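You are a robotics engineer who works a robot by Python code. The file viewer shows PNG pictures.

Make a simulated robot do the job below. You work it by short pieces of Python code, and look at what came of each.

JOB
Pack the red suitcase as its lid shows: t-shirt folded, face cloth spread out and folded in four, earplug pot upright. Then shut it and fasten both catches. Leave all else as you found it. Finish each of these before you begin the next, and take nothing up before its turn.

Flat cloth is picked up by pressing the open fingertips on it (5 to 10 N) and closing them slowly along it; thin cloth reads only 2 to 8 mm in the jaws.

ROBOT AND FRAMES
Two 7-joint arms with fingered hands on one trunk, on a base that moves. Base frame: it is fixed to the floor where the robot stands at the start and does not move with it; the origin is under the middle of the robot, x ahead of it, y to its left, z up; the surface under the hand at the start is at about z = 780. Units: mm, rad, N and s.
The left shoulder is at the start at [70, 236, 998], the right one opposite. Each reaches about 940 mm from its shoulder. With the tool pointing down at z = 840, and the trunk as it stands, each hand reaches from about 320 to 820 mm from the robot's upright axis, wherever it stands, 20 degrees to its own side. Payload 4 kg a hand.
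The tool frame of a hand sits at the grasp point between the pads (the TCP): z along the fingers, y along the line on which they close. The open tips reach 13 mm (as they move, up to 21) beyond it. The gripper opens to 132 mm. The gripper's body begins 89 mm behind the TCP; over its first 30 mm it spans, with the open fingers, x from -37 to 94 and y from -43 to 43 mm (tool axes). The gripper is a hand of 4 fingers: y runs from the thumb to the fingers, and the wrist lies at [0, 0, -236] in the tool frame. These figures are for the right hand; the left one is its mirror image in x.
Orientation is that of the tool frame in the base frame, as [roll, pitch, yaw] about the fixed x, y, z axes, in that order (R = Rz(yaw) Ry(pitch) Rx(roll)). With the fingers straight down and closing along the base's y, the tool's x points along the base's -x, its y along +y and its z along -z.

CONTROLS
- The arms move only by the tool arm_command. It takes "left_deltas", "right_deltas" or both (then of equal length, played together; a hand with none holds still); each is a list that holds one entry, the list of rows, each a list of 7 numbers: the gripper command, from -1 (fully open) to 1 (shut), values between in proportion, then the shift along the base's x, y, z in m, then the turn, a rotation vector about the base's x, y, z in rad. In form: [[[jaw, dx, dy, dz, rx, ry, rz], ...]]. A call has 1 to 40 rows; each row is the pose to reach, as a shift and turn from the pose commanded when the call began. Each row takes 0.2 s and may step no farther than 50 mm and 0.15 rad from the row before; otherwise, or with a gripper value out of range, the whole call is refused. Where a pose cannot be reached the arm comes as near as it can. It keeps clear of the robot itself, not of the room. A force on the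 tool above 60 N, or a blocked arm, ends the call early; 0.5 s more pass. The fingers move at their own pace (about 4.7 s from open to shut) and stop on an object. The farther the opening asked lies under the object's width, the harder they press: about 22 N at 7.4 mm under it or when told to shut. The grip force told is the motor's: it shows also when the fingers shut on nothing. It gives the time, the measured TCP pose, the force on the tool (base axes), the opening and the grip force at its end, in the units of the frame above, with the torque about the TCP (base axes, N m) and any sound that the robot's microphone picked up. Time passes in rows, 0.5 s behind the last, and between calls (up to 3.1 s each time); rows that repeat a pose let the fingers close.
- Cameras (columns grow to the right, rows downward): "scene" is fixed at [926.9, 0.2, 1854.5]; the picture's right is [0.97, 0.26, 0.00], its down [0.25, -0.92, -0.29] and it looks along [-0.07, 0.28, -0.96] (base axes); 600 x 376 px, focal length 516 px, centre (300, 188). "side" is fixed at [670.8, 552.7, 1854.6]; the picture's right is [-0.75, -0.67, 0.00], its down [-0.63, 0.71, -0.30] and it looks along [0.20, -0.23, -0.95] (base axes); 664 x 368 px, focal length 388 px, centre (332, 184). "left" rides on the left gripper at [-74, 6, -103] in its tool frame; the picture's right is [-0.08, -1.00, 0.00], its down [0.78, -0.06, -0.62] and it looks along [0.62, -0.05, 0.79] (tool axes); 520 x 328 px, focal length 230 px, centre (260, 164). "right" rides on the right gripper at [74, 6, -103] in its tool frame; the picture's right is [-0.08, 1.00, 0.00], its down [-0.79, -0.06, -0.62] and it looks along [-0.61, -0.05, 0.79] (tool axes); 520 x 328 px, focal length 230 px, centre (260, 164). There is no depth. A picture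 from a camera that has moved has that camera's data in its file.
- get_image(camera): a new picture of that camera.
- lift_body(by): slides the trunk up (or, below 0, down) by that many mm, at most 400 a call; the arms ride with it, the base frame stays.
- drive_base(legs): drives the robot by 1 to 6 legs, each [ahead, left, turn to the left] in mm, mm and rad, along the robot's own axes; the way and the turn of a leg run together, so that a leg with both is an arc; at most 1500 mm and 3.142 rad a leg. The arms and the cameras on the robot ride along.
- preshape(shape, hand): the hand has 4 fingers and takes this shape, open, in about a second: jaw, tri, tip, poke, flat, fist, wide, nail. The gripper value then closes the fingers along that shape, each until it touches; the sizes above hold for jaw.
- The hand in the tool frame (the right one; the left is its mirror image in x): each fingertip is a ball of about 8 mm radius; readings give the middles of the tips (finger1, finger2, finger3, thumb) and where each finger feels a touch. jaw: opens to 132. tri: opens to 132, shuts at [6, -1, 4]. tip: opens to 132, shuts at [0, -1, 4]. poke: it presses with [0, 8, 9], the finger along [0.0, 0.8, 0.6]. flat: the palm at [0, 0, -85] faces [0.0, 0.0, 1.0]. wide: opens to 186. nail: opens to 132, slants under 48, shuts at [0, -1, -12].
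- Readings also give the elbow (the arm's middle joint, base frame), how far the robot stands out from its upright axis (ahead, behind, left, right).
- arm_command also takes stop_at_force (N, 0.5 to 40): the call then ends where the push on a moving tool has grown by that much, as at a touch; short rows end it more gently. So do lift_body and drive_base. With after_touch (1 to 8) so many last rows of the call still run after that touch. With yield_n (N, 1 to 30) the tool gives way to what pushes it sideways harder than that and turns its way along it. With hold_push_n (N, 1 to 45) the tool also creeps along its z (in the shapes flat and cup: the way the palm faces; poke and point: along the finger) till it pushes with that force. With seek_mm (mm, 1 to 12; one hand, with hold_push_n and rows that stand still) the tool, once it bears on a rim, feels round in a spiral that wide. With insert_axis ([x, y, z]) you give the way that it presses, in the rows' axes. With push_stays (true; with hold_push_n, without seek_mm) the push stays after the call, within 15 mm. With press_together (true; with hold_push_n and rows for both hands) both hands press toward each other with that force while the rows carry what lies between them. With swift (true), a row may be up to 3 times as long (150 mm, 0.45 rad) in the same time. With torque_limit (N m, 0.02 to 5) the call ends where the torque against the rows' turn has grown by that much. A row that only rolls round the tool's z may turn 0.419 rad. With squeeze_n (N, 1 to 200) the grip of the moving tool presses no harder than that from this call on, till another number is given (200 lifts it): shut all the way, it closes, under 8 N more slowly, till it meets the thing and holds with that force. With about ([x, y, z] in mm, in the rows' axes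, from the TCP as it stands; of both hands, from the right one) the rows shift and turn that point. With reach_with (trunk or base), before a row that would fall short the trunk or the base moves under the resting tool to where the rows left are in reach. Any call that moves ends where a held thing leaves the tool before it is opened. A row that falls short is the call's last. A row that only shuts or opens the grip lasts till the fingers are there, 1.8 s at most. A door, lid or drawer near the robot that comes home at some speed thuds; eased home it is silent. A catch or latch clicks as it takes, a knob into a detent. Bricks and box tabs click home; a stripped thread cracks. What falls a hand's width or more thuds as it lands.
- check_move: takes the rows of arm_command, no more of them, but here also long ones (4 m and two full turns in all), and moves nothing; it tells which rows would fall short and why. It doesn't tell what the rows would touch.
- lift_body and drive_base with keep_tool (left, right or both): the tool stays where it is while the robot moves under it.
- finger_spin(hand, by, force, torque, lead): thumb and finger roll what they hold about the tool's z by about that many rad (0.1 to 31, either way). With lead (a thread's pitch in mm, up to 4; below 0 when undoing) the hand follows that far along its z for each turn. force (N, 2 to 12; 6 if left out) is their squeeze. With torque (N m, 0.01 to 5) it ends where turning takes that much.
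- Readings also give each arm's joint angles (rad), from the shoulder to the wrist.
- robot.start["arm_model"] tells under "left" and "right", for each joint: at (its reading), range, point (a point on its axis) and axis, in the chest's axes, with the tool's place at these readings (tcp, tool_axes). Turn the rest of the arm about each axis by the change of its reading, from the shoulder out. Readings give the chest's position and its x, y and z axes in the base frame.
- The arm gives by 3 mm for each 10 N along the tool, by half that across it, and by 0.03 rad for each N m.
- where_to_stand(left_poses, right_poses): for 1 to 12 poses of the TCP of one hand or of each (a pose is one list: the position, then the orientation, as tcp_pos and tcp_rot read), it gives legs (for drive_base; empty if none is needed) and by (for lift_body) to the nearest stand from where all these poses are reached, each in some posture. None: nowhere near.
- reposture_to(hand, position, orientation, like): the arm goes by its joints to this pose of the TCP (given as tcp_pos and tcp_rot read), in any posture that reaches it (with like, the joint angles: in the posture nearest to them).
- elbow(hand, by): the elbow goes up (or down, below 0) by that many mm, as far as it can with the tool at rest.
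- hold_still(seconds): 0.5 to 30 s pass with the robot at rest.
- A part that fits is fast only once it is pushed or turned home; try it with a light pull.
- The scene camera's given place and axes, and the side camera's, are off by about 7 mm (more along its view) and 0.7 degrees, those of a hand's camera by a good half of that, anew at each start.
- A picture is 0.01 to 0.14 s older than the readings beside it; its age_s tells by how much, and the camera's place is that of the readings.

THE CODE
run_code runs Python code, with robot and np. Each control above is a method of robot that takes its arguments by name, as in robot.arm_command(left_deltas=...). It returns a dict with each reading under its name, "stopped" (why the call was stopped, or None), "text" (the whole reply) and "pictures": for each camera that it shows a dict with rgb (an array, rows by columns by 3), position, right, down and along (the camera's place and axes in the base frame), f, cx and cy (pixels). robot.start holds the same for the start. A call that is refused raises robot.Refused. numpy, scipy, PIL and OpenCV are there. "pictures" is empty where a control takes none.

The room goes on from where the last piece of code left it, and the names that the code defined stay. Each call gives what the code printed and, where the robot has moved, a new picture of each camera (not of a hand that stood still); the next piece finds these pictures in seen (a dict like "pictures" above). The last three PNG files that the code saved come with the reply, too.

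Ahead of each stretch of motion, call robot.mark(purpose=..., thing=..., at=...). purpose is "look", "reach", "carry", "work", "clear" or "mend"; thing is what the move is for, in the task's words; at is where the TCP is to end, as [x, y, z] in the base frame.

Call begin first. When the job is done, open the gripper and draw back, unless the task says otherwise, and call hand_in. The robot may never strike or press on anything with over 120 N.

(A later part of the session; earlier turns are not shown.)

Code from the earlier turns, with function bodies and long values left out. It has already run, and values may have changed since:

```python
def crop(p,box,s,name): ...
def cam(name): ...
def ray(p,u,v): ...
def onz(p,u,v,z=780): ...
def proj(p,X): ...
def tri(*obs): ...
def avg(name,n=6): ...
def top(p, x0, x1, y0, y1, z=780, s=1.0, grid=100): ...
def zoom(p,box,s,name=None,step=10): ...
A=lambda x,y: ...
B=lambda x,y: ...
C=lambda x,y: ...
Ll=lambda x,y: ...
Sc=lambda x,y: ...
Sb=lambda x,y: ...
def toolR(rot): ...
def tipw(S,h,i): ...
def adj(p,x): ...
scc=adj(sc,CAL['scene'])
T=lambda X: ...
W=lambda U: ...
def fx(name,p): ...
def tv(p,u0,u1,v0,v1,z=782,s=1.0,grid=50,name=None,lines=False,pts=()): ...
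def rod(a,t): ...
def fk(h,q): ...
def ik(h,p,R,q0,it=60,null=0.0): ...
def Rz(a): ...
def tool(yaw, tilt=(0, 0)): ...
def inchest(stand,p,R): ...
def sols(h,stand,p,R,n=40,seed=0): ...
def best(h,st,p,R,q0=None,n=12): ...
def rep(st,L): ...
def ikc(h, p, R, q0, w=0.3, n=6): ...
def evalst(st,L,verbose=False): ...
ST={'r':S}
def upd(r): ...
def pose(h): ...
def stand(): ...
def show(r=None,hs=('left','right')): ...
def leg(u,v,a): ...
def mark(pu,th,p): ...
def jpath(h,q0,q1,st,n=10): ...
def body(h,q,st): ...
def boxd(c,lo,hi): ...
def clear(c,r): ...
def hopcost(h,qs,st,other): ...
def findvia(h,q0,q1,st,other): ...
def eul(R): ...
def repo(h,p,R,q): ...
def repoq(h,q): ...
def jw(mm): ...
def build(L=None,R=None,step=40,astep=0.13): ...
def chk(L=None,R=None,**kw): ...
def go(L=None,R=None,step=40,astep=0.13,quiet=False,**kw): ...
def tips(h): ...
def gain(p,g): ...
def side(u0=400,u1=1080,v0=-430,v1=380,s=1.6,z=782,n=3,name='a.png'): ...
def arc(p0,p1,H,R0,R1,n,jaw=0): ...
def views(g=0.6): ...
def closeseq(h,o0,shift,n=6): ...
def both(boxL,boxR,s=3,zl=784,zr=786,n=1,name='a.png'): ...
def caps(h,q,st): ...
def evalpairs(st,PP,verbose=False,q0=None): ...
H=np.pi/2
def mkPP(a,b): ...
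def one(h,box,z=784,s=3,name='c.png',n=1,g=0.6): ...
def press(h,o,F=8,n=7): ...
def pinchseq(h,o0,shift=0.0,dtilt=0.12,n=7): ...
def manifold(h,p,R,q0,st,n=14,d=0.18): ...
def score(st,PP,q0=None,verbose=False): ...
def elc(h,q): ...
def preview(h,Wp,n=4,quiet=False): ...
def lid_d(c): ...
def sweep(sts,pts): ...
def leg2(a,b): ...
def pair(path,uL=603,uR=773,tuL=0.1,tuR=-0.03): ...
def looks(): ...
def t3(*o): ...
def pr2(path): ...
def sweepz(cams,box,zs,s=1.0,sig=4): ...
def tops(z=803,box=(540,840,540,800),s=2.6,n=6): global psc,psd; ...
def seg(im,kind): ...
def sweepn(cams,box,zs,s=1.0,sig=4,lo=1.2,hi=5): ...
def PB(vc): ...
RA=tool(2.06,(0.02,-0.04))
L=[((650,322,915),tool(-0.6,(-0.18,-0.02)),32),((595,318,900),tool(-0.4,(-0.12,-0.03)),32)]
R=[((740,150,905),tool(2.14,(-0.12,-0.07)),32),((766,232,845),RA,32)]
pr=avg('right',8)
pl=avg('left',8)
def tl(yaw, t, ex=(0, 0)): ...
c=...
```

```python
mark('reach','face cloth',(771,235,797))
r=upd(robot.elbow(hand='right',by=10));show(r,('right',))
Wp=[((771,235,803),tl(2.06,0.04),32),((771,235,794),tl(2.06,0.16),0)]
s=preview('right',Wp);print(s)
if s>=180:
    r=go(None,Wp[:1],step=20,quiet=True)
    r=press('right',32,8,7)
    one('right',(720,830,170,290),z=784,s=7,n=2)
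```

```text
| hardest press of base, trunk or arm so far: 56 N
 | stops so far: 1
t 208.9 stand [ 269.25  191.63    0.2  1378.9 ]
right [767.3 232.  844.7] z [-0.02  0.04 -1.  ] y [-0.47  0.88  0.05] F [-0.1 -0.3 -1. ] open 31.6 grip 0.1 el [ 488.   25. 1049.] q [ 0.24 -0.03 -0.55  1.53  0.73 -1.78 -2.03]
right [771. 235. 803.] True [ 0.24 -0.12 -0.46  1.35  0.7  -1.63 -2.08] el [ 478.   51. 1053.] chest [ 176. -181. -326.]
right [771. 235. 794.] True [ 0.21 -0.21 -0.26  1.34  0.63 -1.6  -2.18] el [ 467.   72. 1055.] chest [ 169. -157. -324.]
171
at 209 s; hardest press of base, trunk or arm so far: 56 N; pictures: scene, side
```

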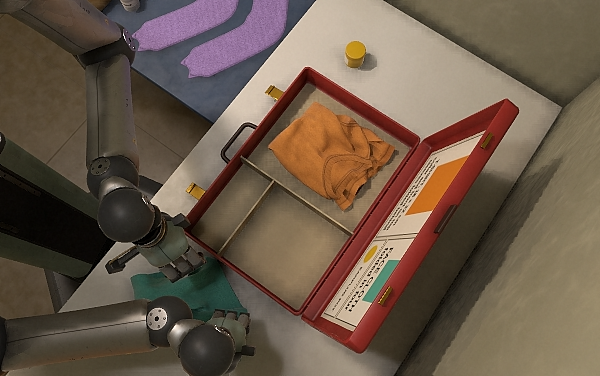

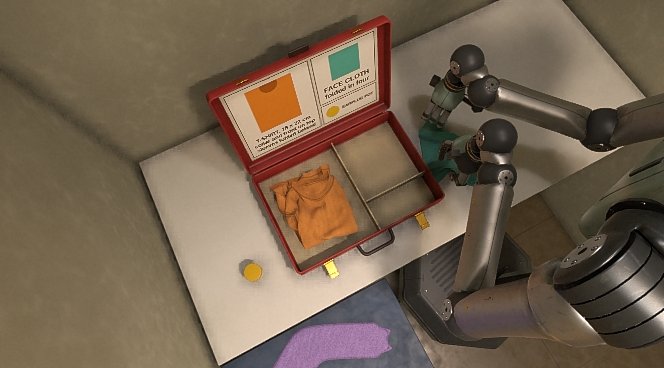

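```python
Wp=[((771,235,803),tl(2.06,0.03),32),((771,235,794),tl(2.06,0.11),0)]
s=preview('right',Wp);c=chk(None,Wp)
if 'every row' in c['text']:
    r=go(None,Wp[:1],step=20,quiet=True)
    r=press('right',32,8,7)
    one('right',(720,830,170,290),z=784,s=7,n=2)
```

```text
right [771. 235. 803.] True [ 0.24 -0.12 -0.48  1.35  0.7  -1.63 -2.07] el [ 479.   49. 1053.] chest [ 177. -182. -326.]
right [771. 235. 794.] True [ 0.22 -0.18 -0.34  1.34  0.65 -1.6  -2.14] el [ 470.   64. 1054.] chest [ 170. -165. -325.]
rows 3
every row is in reach
right fingertips at the last pose, as now bent (base frame): [[778.0, -30.0, 792.0], [801.0, -28.0, 792.0], [823.0, -25.0, 792.0], [807.0, -76.0, 788.0]]
 | right joints allow a turn about the tool's z of: [0.175, -2.793]
 | hardest press of base, trunk or arm so far: 56 N
 | stops so far: 1
t 212.1 stand [ 269.25  191.63    0.2  1378.9 ]
right [770.6 235.3 796.5] z [-0.02  0.02 -1.  ] y [-0.46  0.89  0.02] F [-1.5 -1.5  8.8] open 32.2 grip 0.0 el [ 478.   50. 1050.] q [ 0.23 -0.11 -0.47  1.36  0.68 -1.62 -2.04]
at 212 s; hardest press of base, trunk or arm so far: 56 N; pictures: scene, right, side, c.png
```

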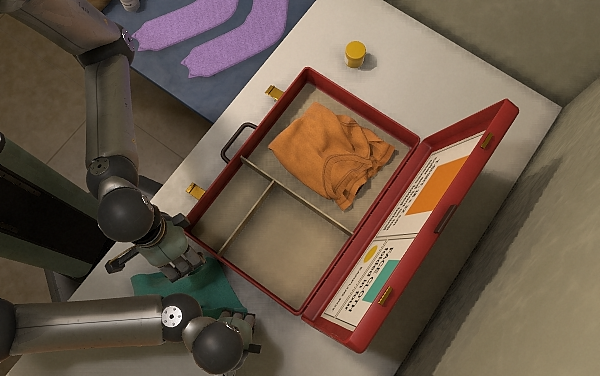

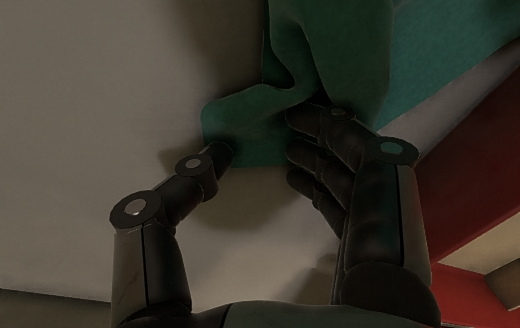

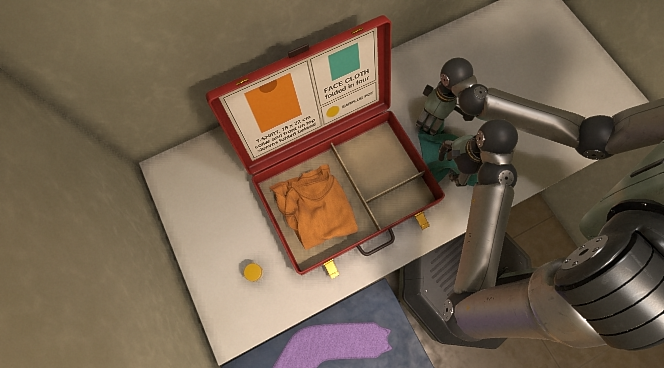

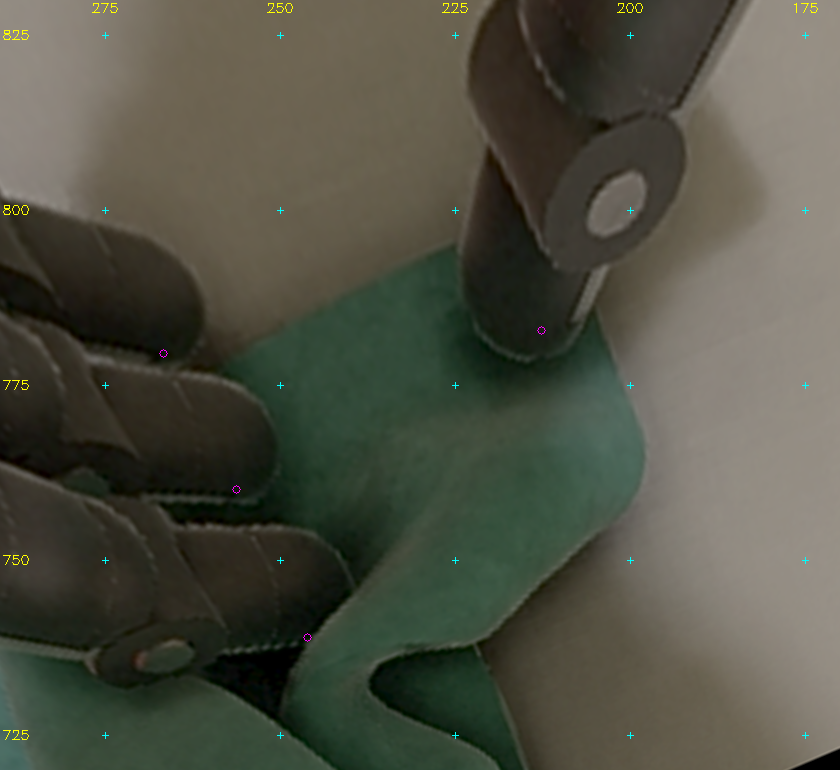

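```python
mark('reach','face cloth',(771,235,796))
r=go(None,pinchseq('right',32,0,0.08,7),hold_push_n=7,squeeze_n=12)
pr=avg('right',3);zoom(gain(pr,0.45),(130,0,450,240),3.5,'b.png',20);print(ST['r']['right_fingertips'])
```

```text
| right joints allow a turn about the tool's z of: [0.0, -2.793]
 | hardest press of base, trunk or arm so far: 56 N
 | stops so far: 1
t 214.7 stand [ 269.25  191.63    0.2  1378.5 ]
right [771.  235.1 794.1] z [-0.06  0.1  -0.99] y [-0.46  0.88  0.11] F [-0.4 -0.   8.1] open 7.1 grip 12.2 el [ 461.   56. 1047.] q [ 0.17 -0.15 -0.28  1.41  0.29 -1.62 -1.83]
[[23.1, 7.3, 3.6], [-0.5, 13.3, 4.5], [-22.7, 5.9, 3.2], [-0.1, -7.6, 0.5]]
at 215 s; hardest press of base, trunk or arm so far: 56 N; pictures: scene, right, side, b.png
```

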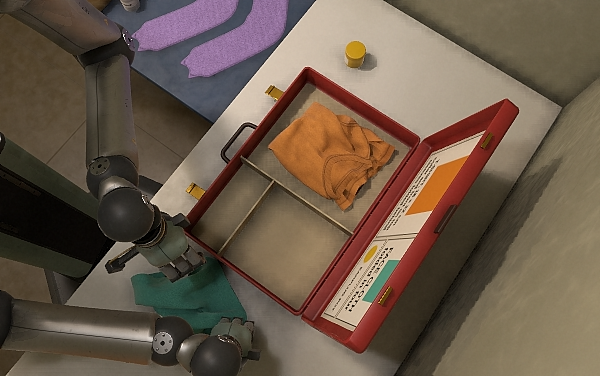

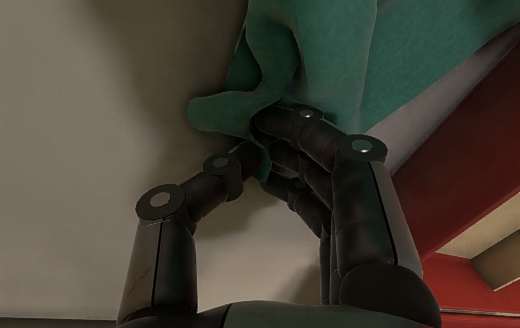

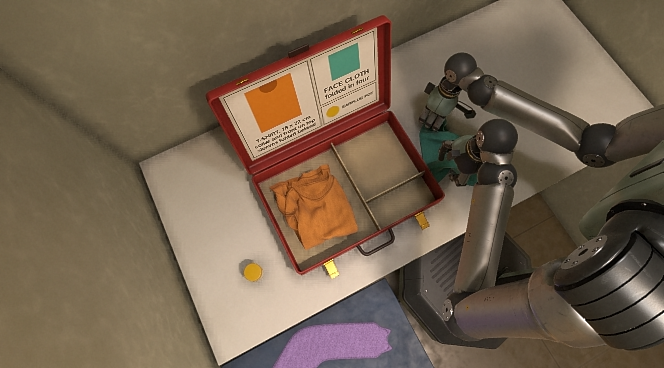

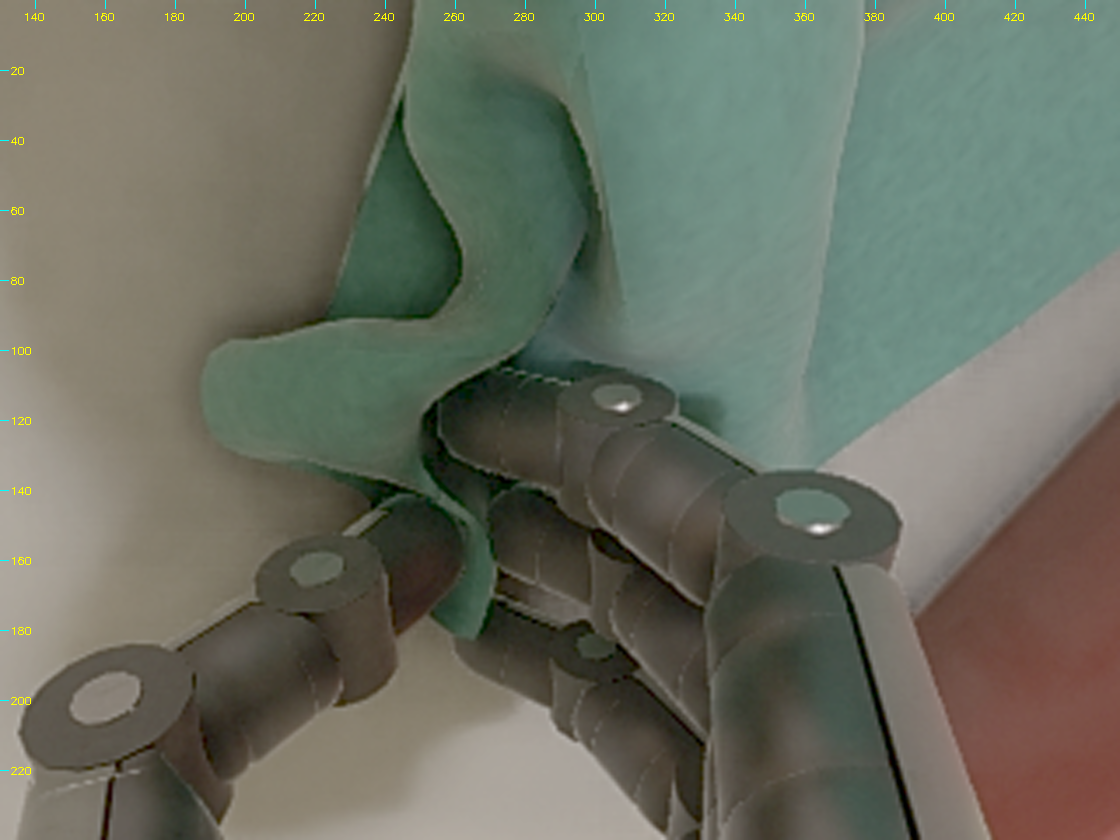

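```python
mark('work','face cloth',(880,160,835))
R=[((780,228,815),tool(2.08,(0,-0.08)),0,2),((880,160,835),tool(2.35,(-0.15,-0.05)),0)]
print(preview('right',R));c=chk(None,R,step=20)
if 'every row' in c['text']:
    r=go(None,R,step=20);views();tops(z=786,box=(520,900,100,360),s=2.6,n=4)
```

```text
right [780. 228. 815.] True [ 0.18 -0.12 -0.33  1.46  0.29 -1.63 -1.82] el [ 464.   42. 1046.] chest [ 160. -186. -332.]
right [880. 160. 835.] True [ 0.3  -0.05 -0.17  1.39  0.11 -1.53 -2.07] el [ 508.   21. 1057.] chest [ 199. -215. -322.]
183
rows 9
every row is in reach
right fingertips at the last pose, as now bent (base frame): [[856.0, -163.0, 825.0], [875.0, -148.0, 826.0], [898.0, -145.0, 831.0], [882.0, -166.0, 831.0]]
 | right joints allow a turn about the tool's z of: [2.094, -3.665]
 | hardest press of base, trunk or arm so far: 56 N
 | stops so far: 1
t 217.0 stand [ 269.25  191.63    0.2  1378.4 ]
right [879.3 159.5 831.1] z [ 0.15  0.05 -0.99] y [-0.7   0.71 -0.07] F [-0.1 -0.9 -1.9] open 1.6 grip 11.8 el [ 504.   21. 1053.] q [ 0.27 -0.04 -0.16  1.42  0.07 -1.53 -2.05]
at 217 s; hardest press of base, trunk or arm so far: 56 N; pictures: scene, right, side, b.png, a.png
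```

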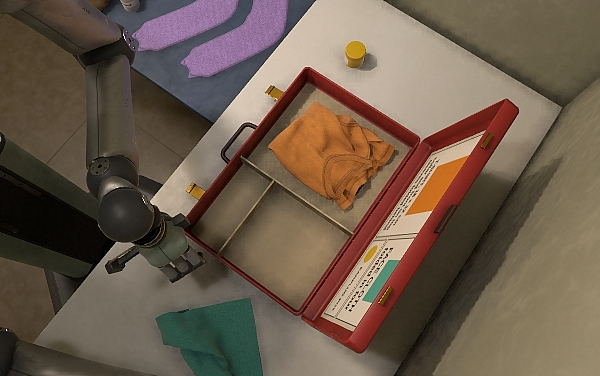

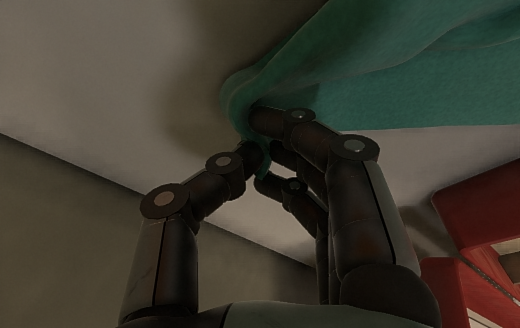

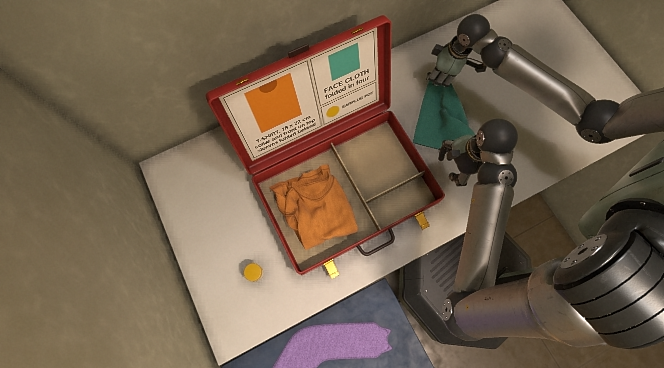

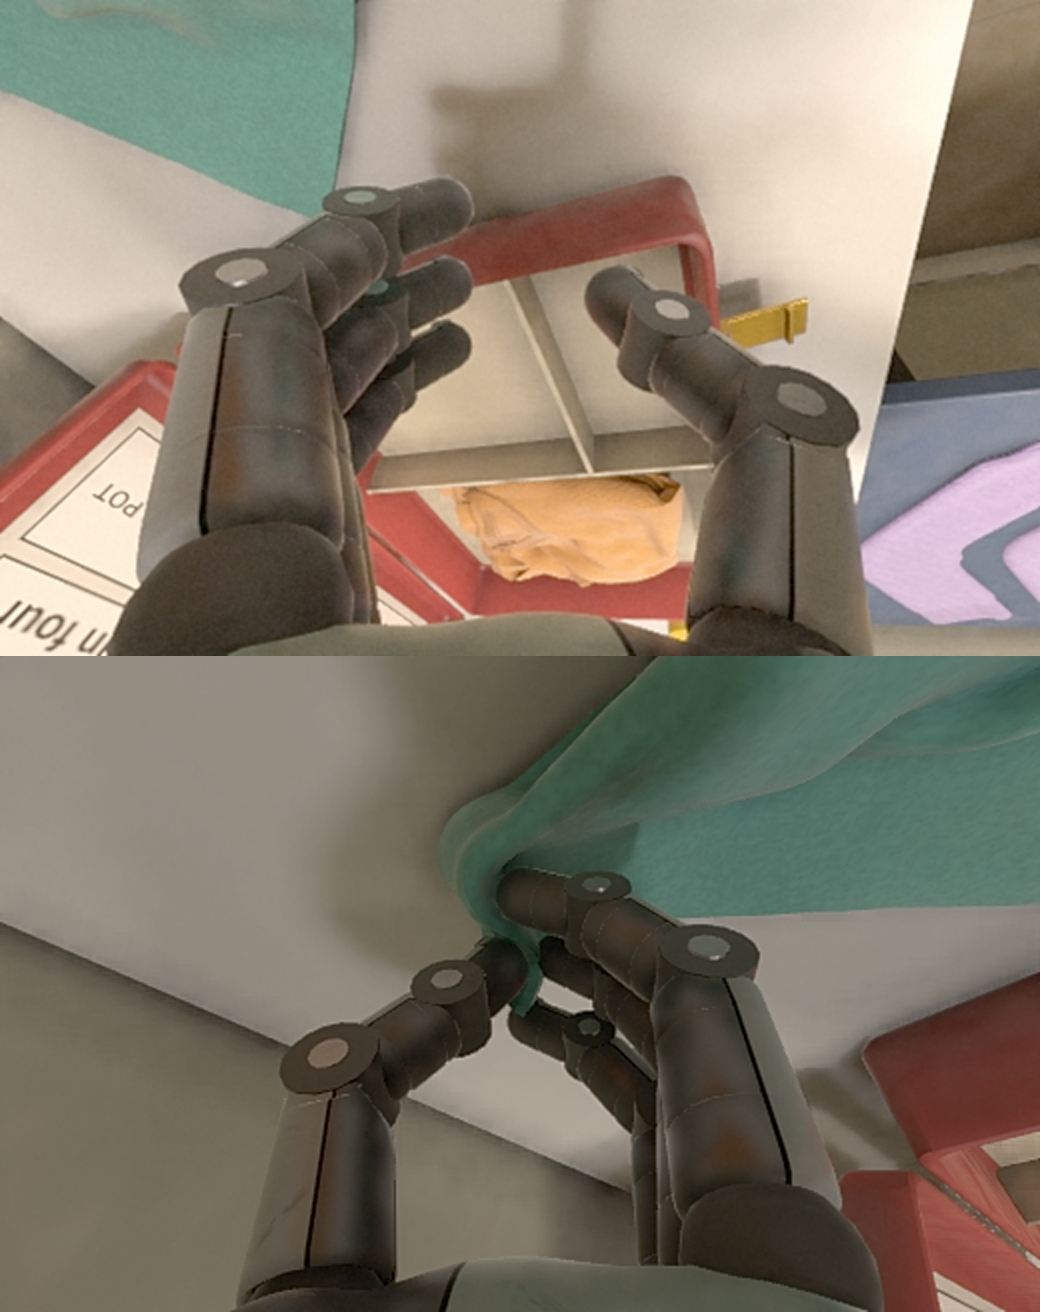

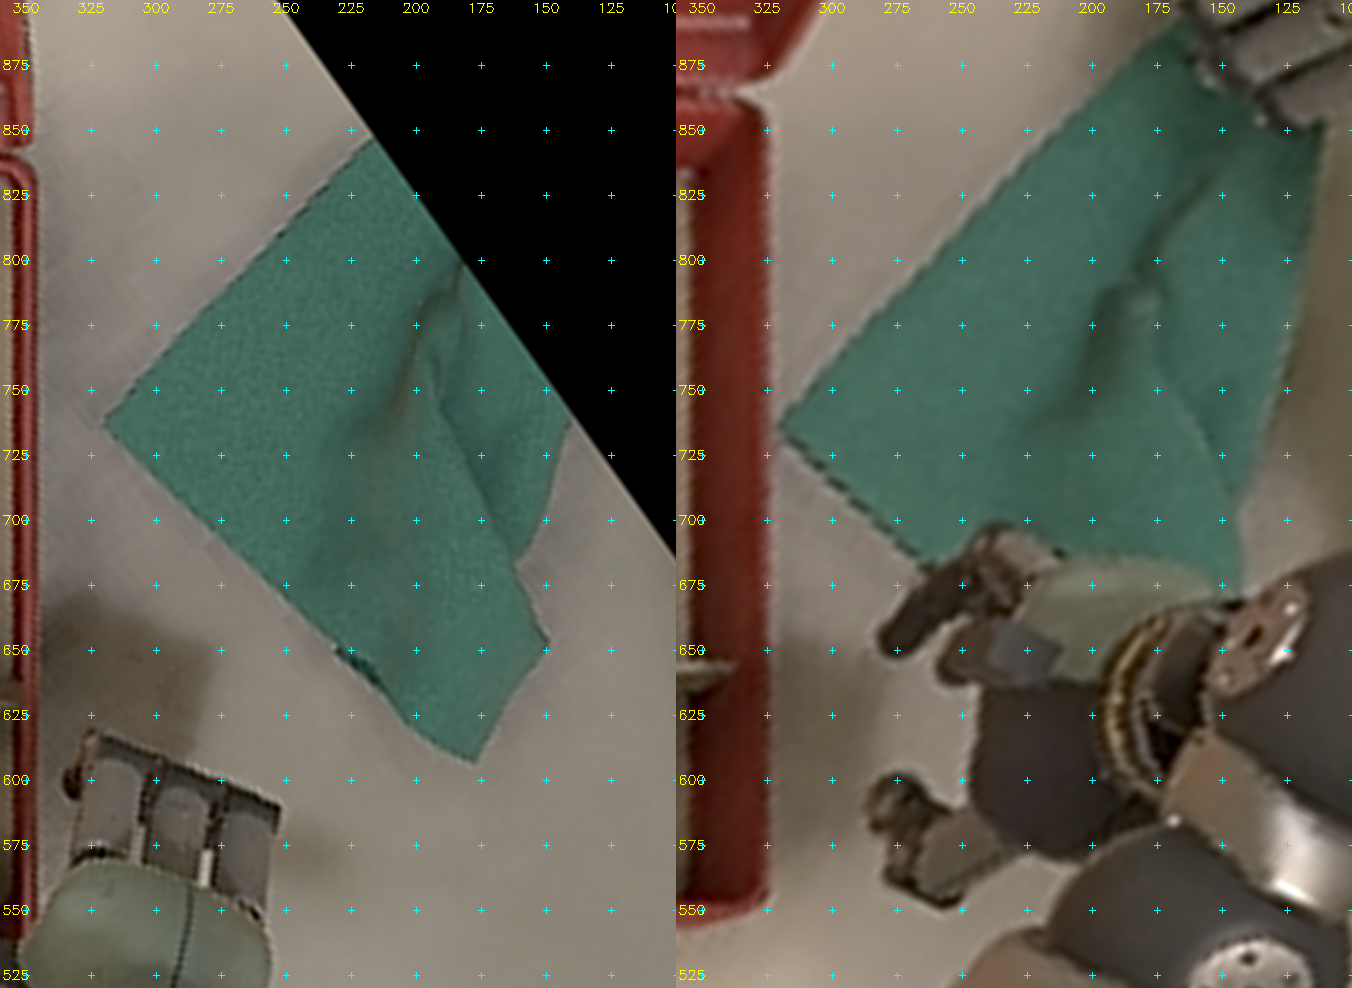

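```python
for yaw in (-0.6,-0.45):
  for ex in [(0,0),(-0.08,-0.06),(-0.06,-0.1)]:
    Wp=[((700,295,865),tool(yaw,(-0.1,-0.05)),32),((746,287,800),tl(yaw,0.03,ex),32),((746,287,791),tl(yaw,0.11,ex),0)]
    print(yaw,ex,preview('left',Wp));c=chk(Wp,None)
```

```text
left [700. 295. 865.] True [ 0.15  0.04 -0.72  1.74  0.22 -1.77 -0.31] el [ 362.  445. 1039.] chest [ 143.  229. -339.]
left [746. 287. 800.] True [ 0.21 -0.13 -0.52  1.37  0.17 -1.59 -0.44] el [ 397.  395. 1051.] chest [ 166.  173. -328.]
left [746. 287. 791.] True [ 0.15 -0.13 -0.48  1.41  0.16 -1.5  -0.47] el [ 377.  392. 1045.] chest [ 147.  174. -333.]
-0.6 (0, 0) 176
rows 7
every row is in reach
left fingertips at the last pose, as now bent (base frame): [[794.0, -28.0, 789.0], [813.0, -14.0, 789.0], [832.0, -1.0, 789.0], [785.0, 26.0, 785.0]]
left [700. 295. 865.] True [ 0.15  0.04 -0.72  1.74  0.22 -1.77 -0.31] el [ 362.  445. 1039.] chest [ 143.  229. -339.]
left [746. 287. 800.] True [ 0.21 -0.06 -0.65  1.42  0.19 -1.55 -0.35] el [ 390.  415. 1047.] chest [ 164.  194. -332.]
left [746. 287. 791.] True [ 0.15 -0.05 -0.61  1.46  0.18 -1.45 -0.37] el [ 371.  415. 1041.] chest [ 145.  198. -337.]
-0.6 (-0.08, -0.06) 199
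rows 7
every row is in reach
left fingertips at the last pose, as now bent (base frame): [[795.0, -27.0, 788.0], [813.0, -14.0, 790.0], [832.0, -1.0, 792.0], [785.0, 26.0, 785.0]]
left [700. 295. 865.] True [ 0.15  0.04 -0.72  1.74  0.22 -1.77 -0.31] el [ 362.  445. 1039.] chest [ 143.  229. -339.]
left [746. 287. 800.] True [ 0.24 -0.06 -0.69  1.39  0.2  -1.57 -0.32] el [ 401.  418. 1050.] chest [ 175.  194. -329.]
left [746. 287. 791.] True [ 0.19 -0.04 -0.66  1.43  0.19 -1.48 -0.33] el [ 381.  420. 1044.] chest [ 156.  201. -335.]
-0.6 (-0.06, -0.1) 204
rows 7
every row is in reach
left fingertips at the last pose, as now bent (base frame): [[795.0, -27.0, 786.0], [813.0, -14.0, 789.0], [832.0, -1.0, 791.0], [785.0, 26.0, 786.0]]
left [700. 295. 865.] True [ 0.16  0.05 -0.73  1.74  0.26 -1.77 -0.18] el [ 364.  447. 1039.] chest [ 145.  231. -339.]
left [746. 287. 800.] True [ 0.21 -0.13 -0.54  1.37  0.22 -1.59 -0.32] el [ 397.  395. 1051.] chest [ 167.  173. -328.]
left [746. 287. 791.] True [ 0.15 -0.12 -0.51  1.41  0.21 -1.5  -0.34] el [ 378.  394. 1045.] chest [ 147.  176. -334.]
-0.45 (0, 0) 179
rows 7
every row is in reach
left fingertips at the last pose, as now bent (base frame): [[799.0, -28.0, 789.0], [816.0, -12.0, 789.0], [832.0, 4.0, 789.0], [782.0, 23.0, 785.0]]
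left [700. 295. 865.] True [ 0.16  0.05 -0.73  1.74  0.26 -1.77 -0.18] el [ 364.  447. 1039.] chest [ 145.  231. -339.]
left [746. 287. 800.] True [ 0.21 -0.06 -0.66  1.42  0.24 -1.54 -0.23] el [ 391.  415. 1047.] chest [ 164.  194. -332.]
left [746. 287. 791.] True [ 0.15 -0.05 -0.64  1.45  0.23 -1.45 -0.24] el [ 371.  417. 1041.] chest [ 146.  200. -337.]
-0.45 (-0.08, -0.06) 200
rows 7
every row is in reach
left fingertips at the last pose, as now bent (base frame): [[800.0, -28.0, 788.0], [816.0, -12.0, 790.0], [832.0, 4.0, 792.0], [782.0, 23.0, 784.0]]
left [700. 295. 865.] True [ 0.16  0.05 -0.73  1.74  0.26 -1.77 -0.18] el [ 364.  447. 1039.] chest [ 145.  231. -339.]
left [746. 287. 800.] True [ 0.25 -0.06 -0.71  1.38  0.24 -1.57 -0.2 ] el [ 401.  418. 1050.] chest [ 175.  194. -328.]
left [746. 287. 791.] True [ 0.19 -0.03 -0.69  1.43  0.24 -1.48 -0.2 ] el [ 383.  422. 1044.] chest [ 158.  202. -334.]
-0.45 (-0.06, -0.1) 206
rows 7
every row is in reach
left fingertips at the last pose, as now bent (base frame): [[800.0, -28.0, 787.0], [816.0, -12.0, 789.0], [832.0, 4.0, 792.0], [782.0, 24.0, 785.0]]
at 217 s; hardest press of base, trunk or arm so far: 56 N; pictures: scene, side
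```

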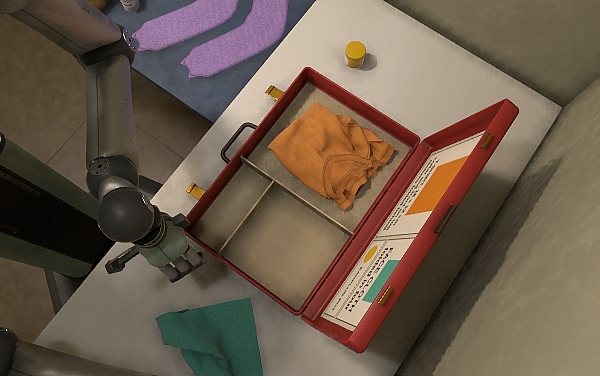

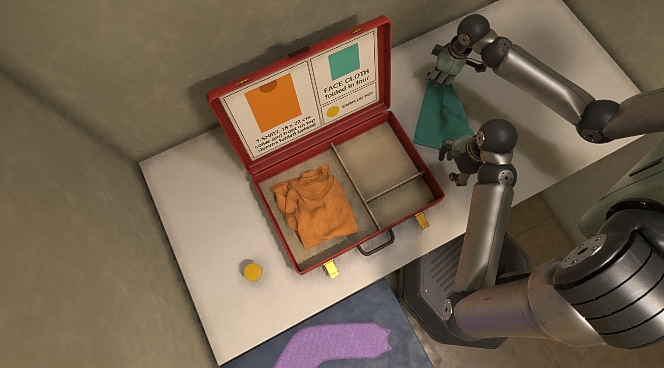

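```python
mark('reach','face cloth',(746,287,794))
RB=tl(-0.6,0.03,(-0.022,-0.032))
L=[((700,295,868),tool(-0.55,(-0.1,-0.05)),32),((745,285,825),RB,32)]
r=go(L,None,step=35);one('left',(690,800,230,350),z=783,s=7,n=2)
```

```text
| left joints allow a turn about the tool's z of: [1.571, -1.396]
 | hardest press of base, trunk or arm so far: 56 N
 | stops so far: 1
t 219.5 stand [ 269.25  191.63    0.2  1378.8 ]
left [745.1 284.9 825.2] z [ 0.04  0.01 -1.  ] y [ 0.83 -0.56  0.03] F [0.3 0.1 0. ] open 31.9 grip 0.1 el [ 396.  409. 1048.] q [ 0.21 -0.09 -0.6   1.47  0.17 -1.66 -0.37]
at 220 s; hardest press of base, trunk or arm so far: 56 N; pictures: scene, left, side, c.png
```

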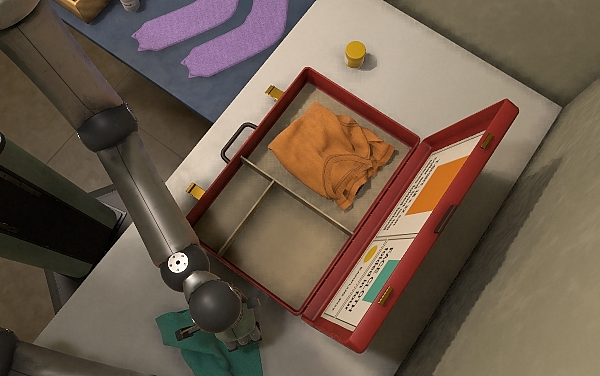

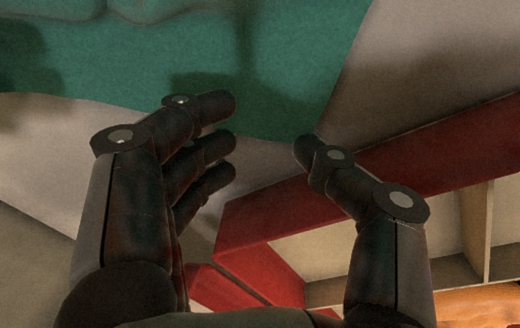

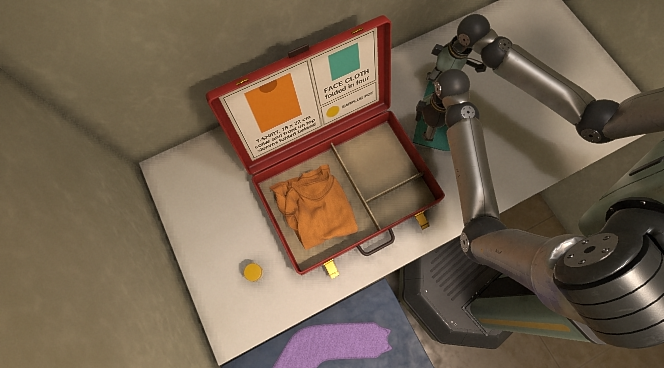

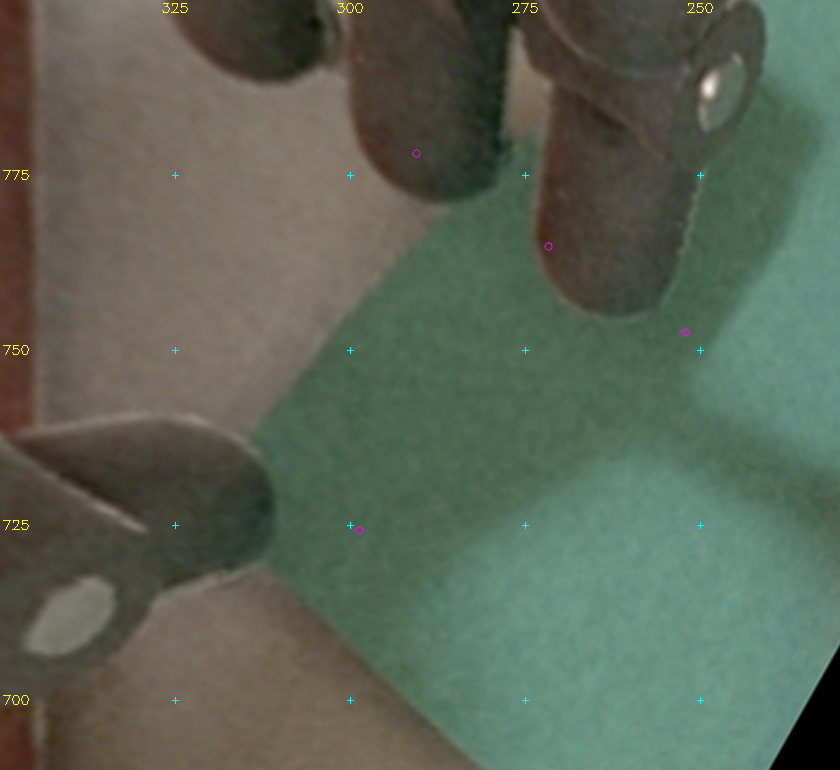

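```python
r=go([((741,289,797),RB,32)],None,step=15,quiet=True)
r=press('left',32,8,7)
if abs(T(r['left_wrist_force'])[1])<5:
    r=go(pinchseq('left',32,0,0.08,7),None,hold_push_n=7,squeeze_n=12)
pl=avg('left',3);zoom(gain(pl,0.5),(100,0,420,240),3.5,'b.png',20);print(ST['r']['left_fingertips'])
```

```text
| left joints allow a turn about the tool's z of: [5.236, -0.698]
 | hardest press of base, trunk or arm so far: 56 N
 | stops so far: 1
t 222.1 stand [ 269.25  191.63    0.2  1378.6 ]
left [741.5 289.  792.2] z [ 0.04  0.02 -1.  ] y [ 0.83 -0.56  0.03] F [-2.   0.2  8.7] open 31.6 grip 0.0 el [ 392.  408. 1046.] q [ 0.2  -0.09 -0.59  1.4   0.16 -1.57 -0.37]
 | left joints allow a turn about the tool's z of: [5.236, -0.698]
 | hardest press of base, trunk or arm so far: 56 N
 | stops so far: 1
t 224.6 stand [ 269.25  191.63    0.2  1378.6 ]
left [742.8 288.7 789.4] z [ 0.12 -0.03 -0.99] y [ 0.82 -0.56  0.11] F [ 0.1 -1.   7.7] open 8.7 grip 12.0 el [ 372.  407. 1041.] q [ 0.13 -0.09 -0.55  1.45  0.14 -1.49 -0.4 ]
[[-22.6, 10.1, 4.5], [-0.1, 12.9, 4.2], [22.9, 7.6, 3.7], [0.1, -6.9, 0.1]]
at 225 s; hardest press of base, trunk or arm so far: 56 N; pictures: scene, left, side, b.png
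```

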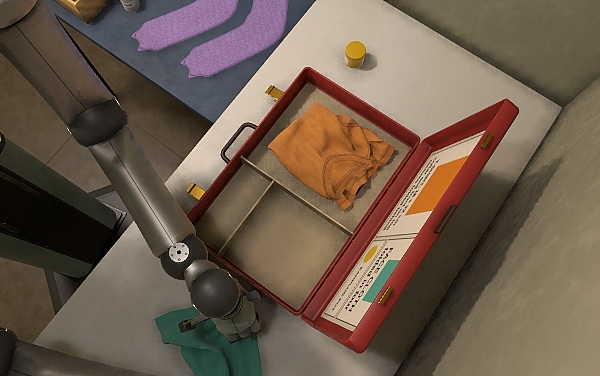

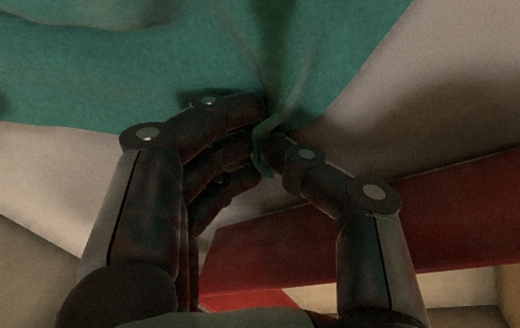

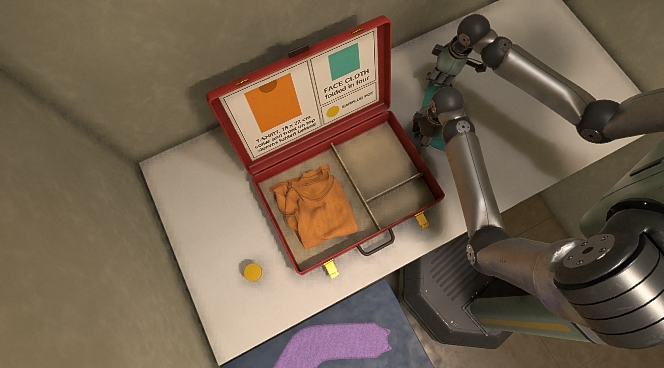

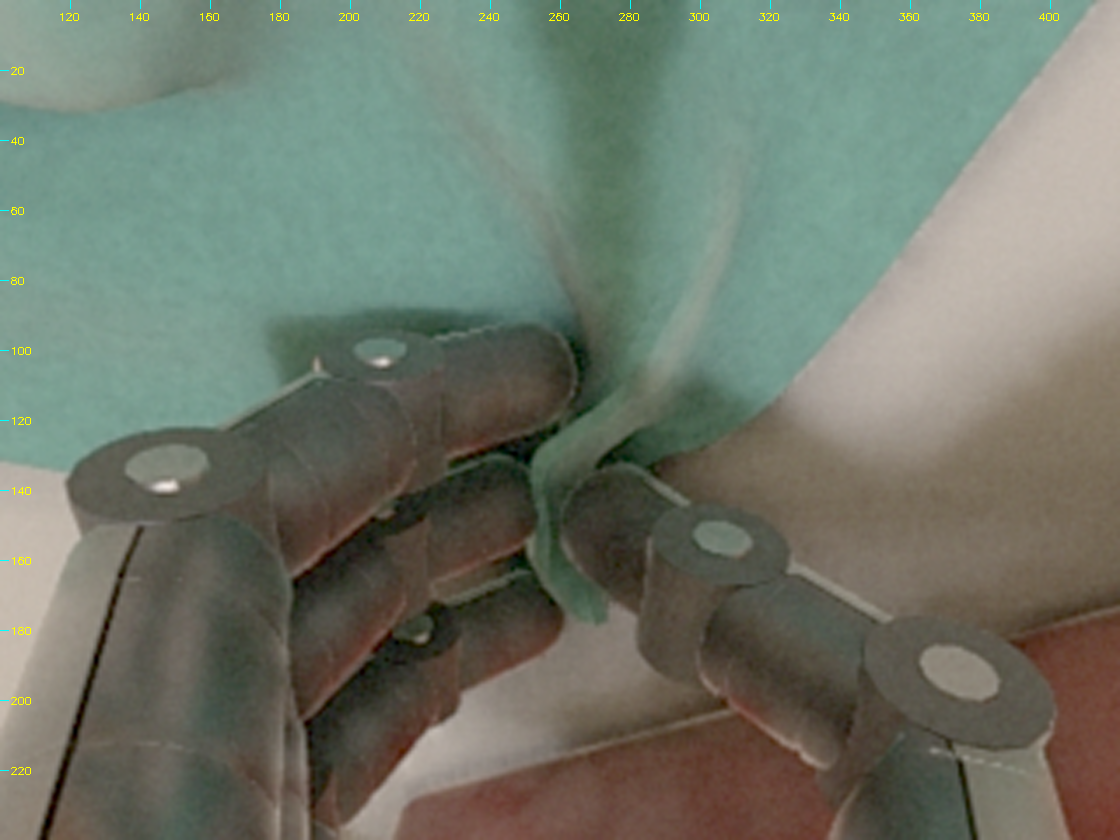

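```python
def two(cu,cv,z,ang,lean,d=188,dzr=3,jaw=0):
    # ang: direction from left to right hand; lean: wrists toward -u
    e=np.array([np.cos(ang),np.sin(ang),0]);c=np.array([cu,cv,z],float);n=np.array([e[1],-e[0]])*lean
    return (c-e*d/2,tool(ang+0.17,tuple(n)),jaw),(c+e*d/2+[0,0,dzr],tool(ang+np.pi,tuple(n)),jaw)
def seq(P):
    X=[two(*a) for a in P];return [x[0] for x in X],[x[1] for x in X]
L,R=seq([(800,215,860,-0.85,0.1),(760,180,950,-1.2,0.3),(690,150,1045,-H,0.5),(640,150,1025,-H,0.45),(850,150,803,-H,0.15)])
print(L[2][1][:,2])
print(preview('left',L),preview('right',R));c=chk(L,R)
```

```text
[ 0.48  0.   -0.88]
left [738. 286. 860.] True [ 0.24 -0.04 -0.67  1.57  0.15 -1.75 -0.36] el [ 398.  423. 1049.] chest [ 174.  200. -329.]
left [726. 268. 950.] True [ 0.28  0.07 -0.84  1.88  0.03 -1.86 -0.43] el [ 403.  460. 1051.] chest [ 185.  236. -327.]
left [ 690.  244. 1045.] True [ 0.27  0.13 -0.91  2.22 -0.08 -1.91 -0.59] el [ 394.  479. 1050.] chest [ 180.  256. -328.]
left [ 640.  244. 1025.] True [ 0.21  0.2  -0.98  2.3  -0.09 -1.94 -0.52] el [ 366.  495. 1045.] chest [ 157.  278. -333.]
left [850. 244. 803.] True [ 0.49 -0.24 -0.54  0.94 -0.05 -1.35 -0.96] el [ 486.  376. 1099.] chest [ 249.  136. -280.]
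right [862. 144. 863.] True [ 0.28 -0.06 -0.1   1.49  0.08 -1.69 -2.05] el [ 503.   23. 1055.] chest [ 194. -213. -324.]
right [794.  92. 953.] True [-0.    0.04 -0.13  2.08  0.23 -1.79 -1.81] el [ 417.  -30. 1032.] chest [  99. -247. -347.]
right [ 690.   56. 1048.] False [ 1.14  0.88 -2.    2.51  1.47 -1.94 -1.03] el [ 646. -226. 1266.] chest [ 284. -486. -113.]
right [ 640.   56. 1028.] False [ 1.19  0.78 -2.19  2.51  1.47 -1.93 -0.86] el [ 663. -200. 1263.] chest [ 306. -464. -115.]
right [850.  56. 806.] True [ 0.31 -0.19  0.06  1.34  1.26 -1.33 -2.65] el [ 501.   64. 1063.] chest [ 201. -172. -316.]
193 -1
rows 20
right hand would fall short: row 10, 11, 12, 13 (row 10: joint 4 at its end (1 is at the shoulder); short by 37.0 mm and 0.105 rad; another posture of the arm reaches the last pose; with reach_with the robot looks for a place from which the rows are in reach)
left fingertips at the last pose, as now bent (base frame): [[856.0, -76.0, 792.0], [878.0, -83.0, 794.0], [901.0, -83.0, 799.0], [881.0, -63.0, 799.0]]
right fingertips at the last pose, as now bent (base frame): [[796.0, -235.0, 800.0], [821.0, -234.0, 800.0], [838.0, -253.0, 807.0], [814.0, -252.0, 804.0]]
at 225 s; hardest press of base, trunk or arm so far: 56 N; pictures: scene, side
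```

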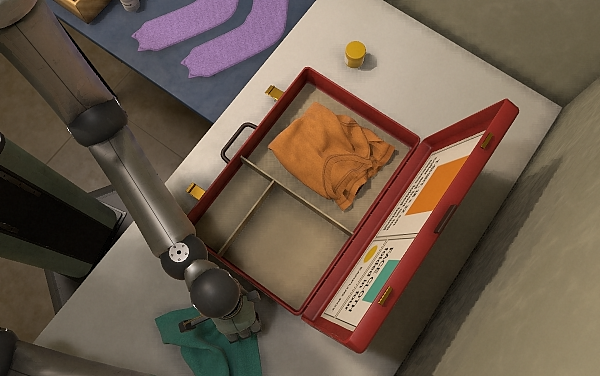

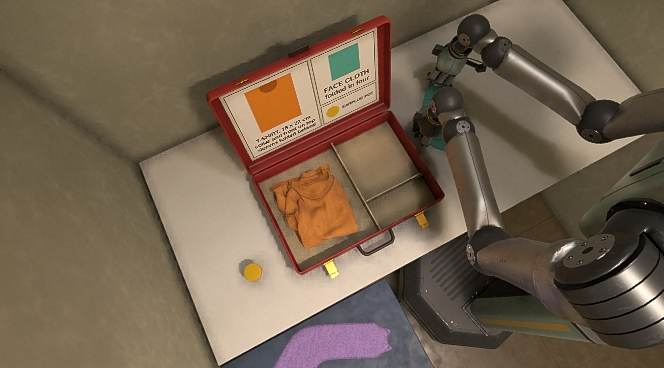

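```python
L,R=seq([(800,218,850,-0.85,0.1),(770,210,915,-1.12,0.22),(745,200,980,-1.37,0.35)])
print(preview('left',L),preview('right',R));c=chk(L,R)
P2=[two(*a) for a in [(630,140,1022,-H,0.45),(750,140,900,-H,0.3),(850,140,803,-H,0.2)]]
print(score((200,150,0,1448),P2,verbose=True),score((220,150,0,1448),P2,verbose=True))
if 'every row' in c['text']:
    mark('work','face cloth',(745,200,1050))
    r=go(L,R,step=30,quiet=True)
    r=upd(robot.lift_body(by=70));show(r)
    views();p=avg('scene',3);zoom(gain(p,0.6),(60,200,330,376),4,'scene.png',50)
```

```text
left [738. 289. 850.] True [ 0.23 -0.04 -0.67  1.55  0.15 -1.72 -0.37] el [ 396.  423. 1048.] chest [ 171.  201. -330.]
left [729. 295. 915.] True [ 0.23  0.05 -0.73  1.8   0.05 -1.82 -0.48] el [ 388.  453. 1046.] chest [ 169.  232. -333.]
left [726. 292. 980.] True [ 0.23  0.09 -0.74  2.01 -0.04 -1.86 -0.63] el [ 384.  466. 1046.] chest [ 168.  245. -333.]
right [862. 147. 853.] True [ 0.28 -0.06 -0.11  1.46  0.08 -1.66 -2.05] el [ 502.   24. 1055.] chest [ 194. -212. -324.]
right [811. 125. 918.] True [ 0.09  0.01 -0.18  1.89  0.21 -1.76 -1.84] el [ 444.  -12. 1036.] chest [ 130. -235. -343.]
right [764. 108. 983.] True [-0.01  0.22 -0.34  2.23  0.29 -1.83 -1.45] el [ 423.  -85. 1037.] chest [  94. -302. -342.]
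193 224
rows 8
every row is in reach
left fingertips at the last pose, as now bent (base frame): [[761.0, 8.0, 965.0], [783.0, 5.0, 972.0], [804.0, 10.0, 981.0], [781.0, 25.0, 976.0]]
right fingertips at the last pose, as now bent (base frame): [[734.0, -160.0, 972.0], [757.0, -155.0, 978.0], [776.0, -169.0, 988.0], [753.0, -173.0, 981.0]]
   left [ 630.  234. 1022.] [-0.03  0.28 -0.57  2.22 -0.35 -1.68 -0.43] el [ 285.  464. 1110.]
   right [ 630.   46. 1025.] [-0.1   0.22 -0.43  2.25 -0.48 -1.68 -0.61] el [ 264. -148. 1105.]
   left [750. 234. 900.] [ 0.22  0.11 -0.44  1.54 -0.43 -1.41 -0.53] el [ 371.  408. 1117.]
   right [750.  46. 903.] [ 0.21  0.12 -0.39  1.56 -0.55 -1.42 -0.63] el [ 370. -117. 1116.]
   left [850. 234. 803.] [ 0.67 -0.06 -0.48  0.55 -0.29 -0.98 -0.7 ] el [ 505.  347. 1197.]
   right [850.  46. 806.] [ 0.65 -0.02 -0.47  0.62 -0.34 -1.01 -0.84] el [ 500.  -65. 1190.]
   left [ 630.  234. 1022.] [-0.05  0.32 -0.61  2.27 -0.35 -1.69 -0.37] el [ 298.  478. 1113.]
   right [ 630.   46. 1025.] [-0.13  0.26 -0.47  2.29 -0.48 -1.69 -0.56] el [ 273. -162. 1108.]
   left [750. 234. 900.] [ 0.17  0.12 -0.45  1.61 -0.42 -1.43 -0.52] el [ 375.  414. 1113.]
   right [750.  46. 903.] [ 0.16  0.14 -0.39  1.63 -0.55 -1.43 -0.62] el [ 372. -122. 1112.]
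   left [850. 234. 803.] [ 0.58 -0.02 -0.5   0.73 -0.34 -1.05 -0.63] el [ 502.  363. 1175.]
   right [850.  46. 806.] [ 0.57  0.02 -0.48  0.78 -0.39 -1.07 -0.77] el [ 498.  -80. 1171.]
0.14 0.18
 | hardest press of base, trunk or arm so far: 56 N
 | stops so far: 1
t 228.4 stand [ 269.25  191.63    0.2  1448.3 ]
left [ 724.8  293.1 1045.6] z [ 0.33  0.08 -0.94] y [ 0.35 -0.93  0.05] F [-0.3 -0.6  0.2] open 0.6 grip 12.1 el [ 387.  476. 1115.] q [ 0.23  0.11 -0.77  2.02 -0.03 -1.86 -0.6 ]
right [ 763.9  108.  1052.6] z [ 0.34  0.07 -0.94] y [-0.2   0.98  0.  ] F [-0.3 -0.1 -0.5] open 1.2 grip 12.6 el [ 412.  -73. 1104.] q [-0.04  0.18 -0.29  2.25  0.2  -1.82 -1.42]
at 230 s; hardest press of base, trunk or arm so far: 56 N; pictures: scene, right, left, side, b.png, scene.png
```

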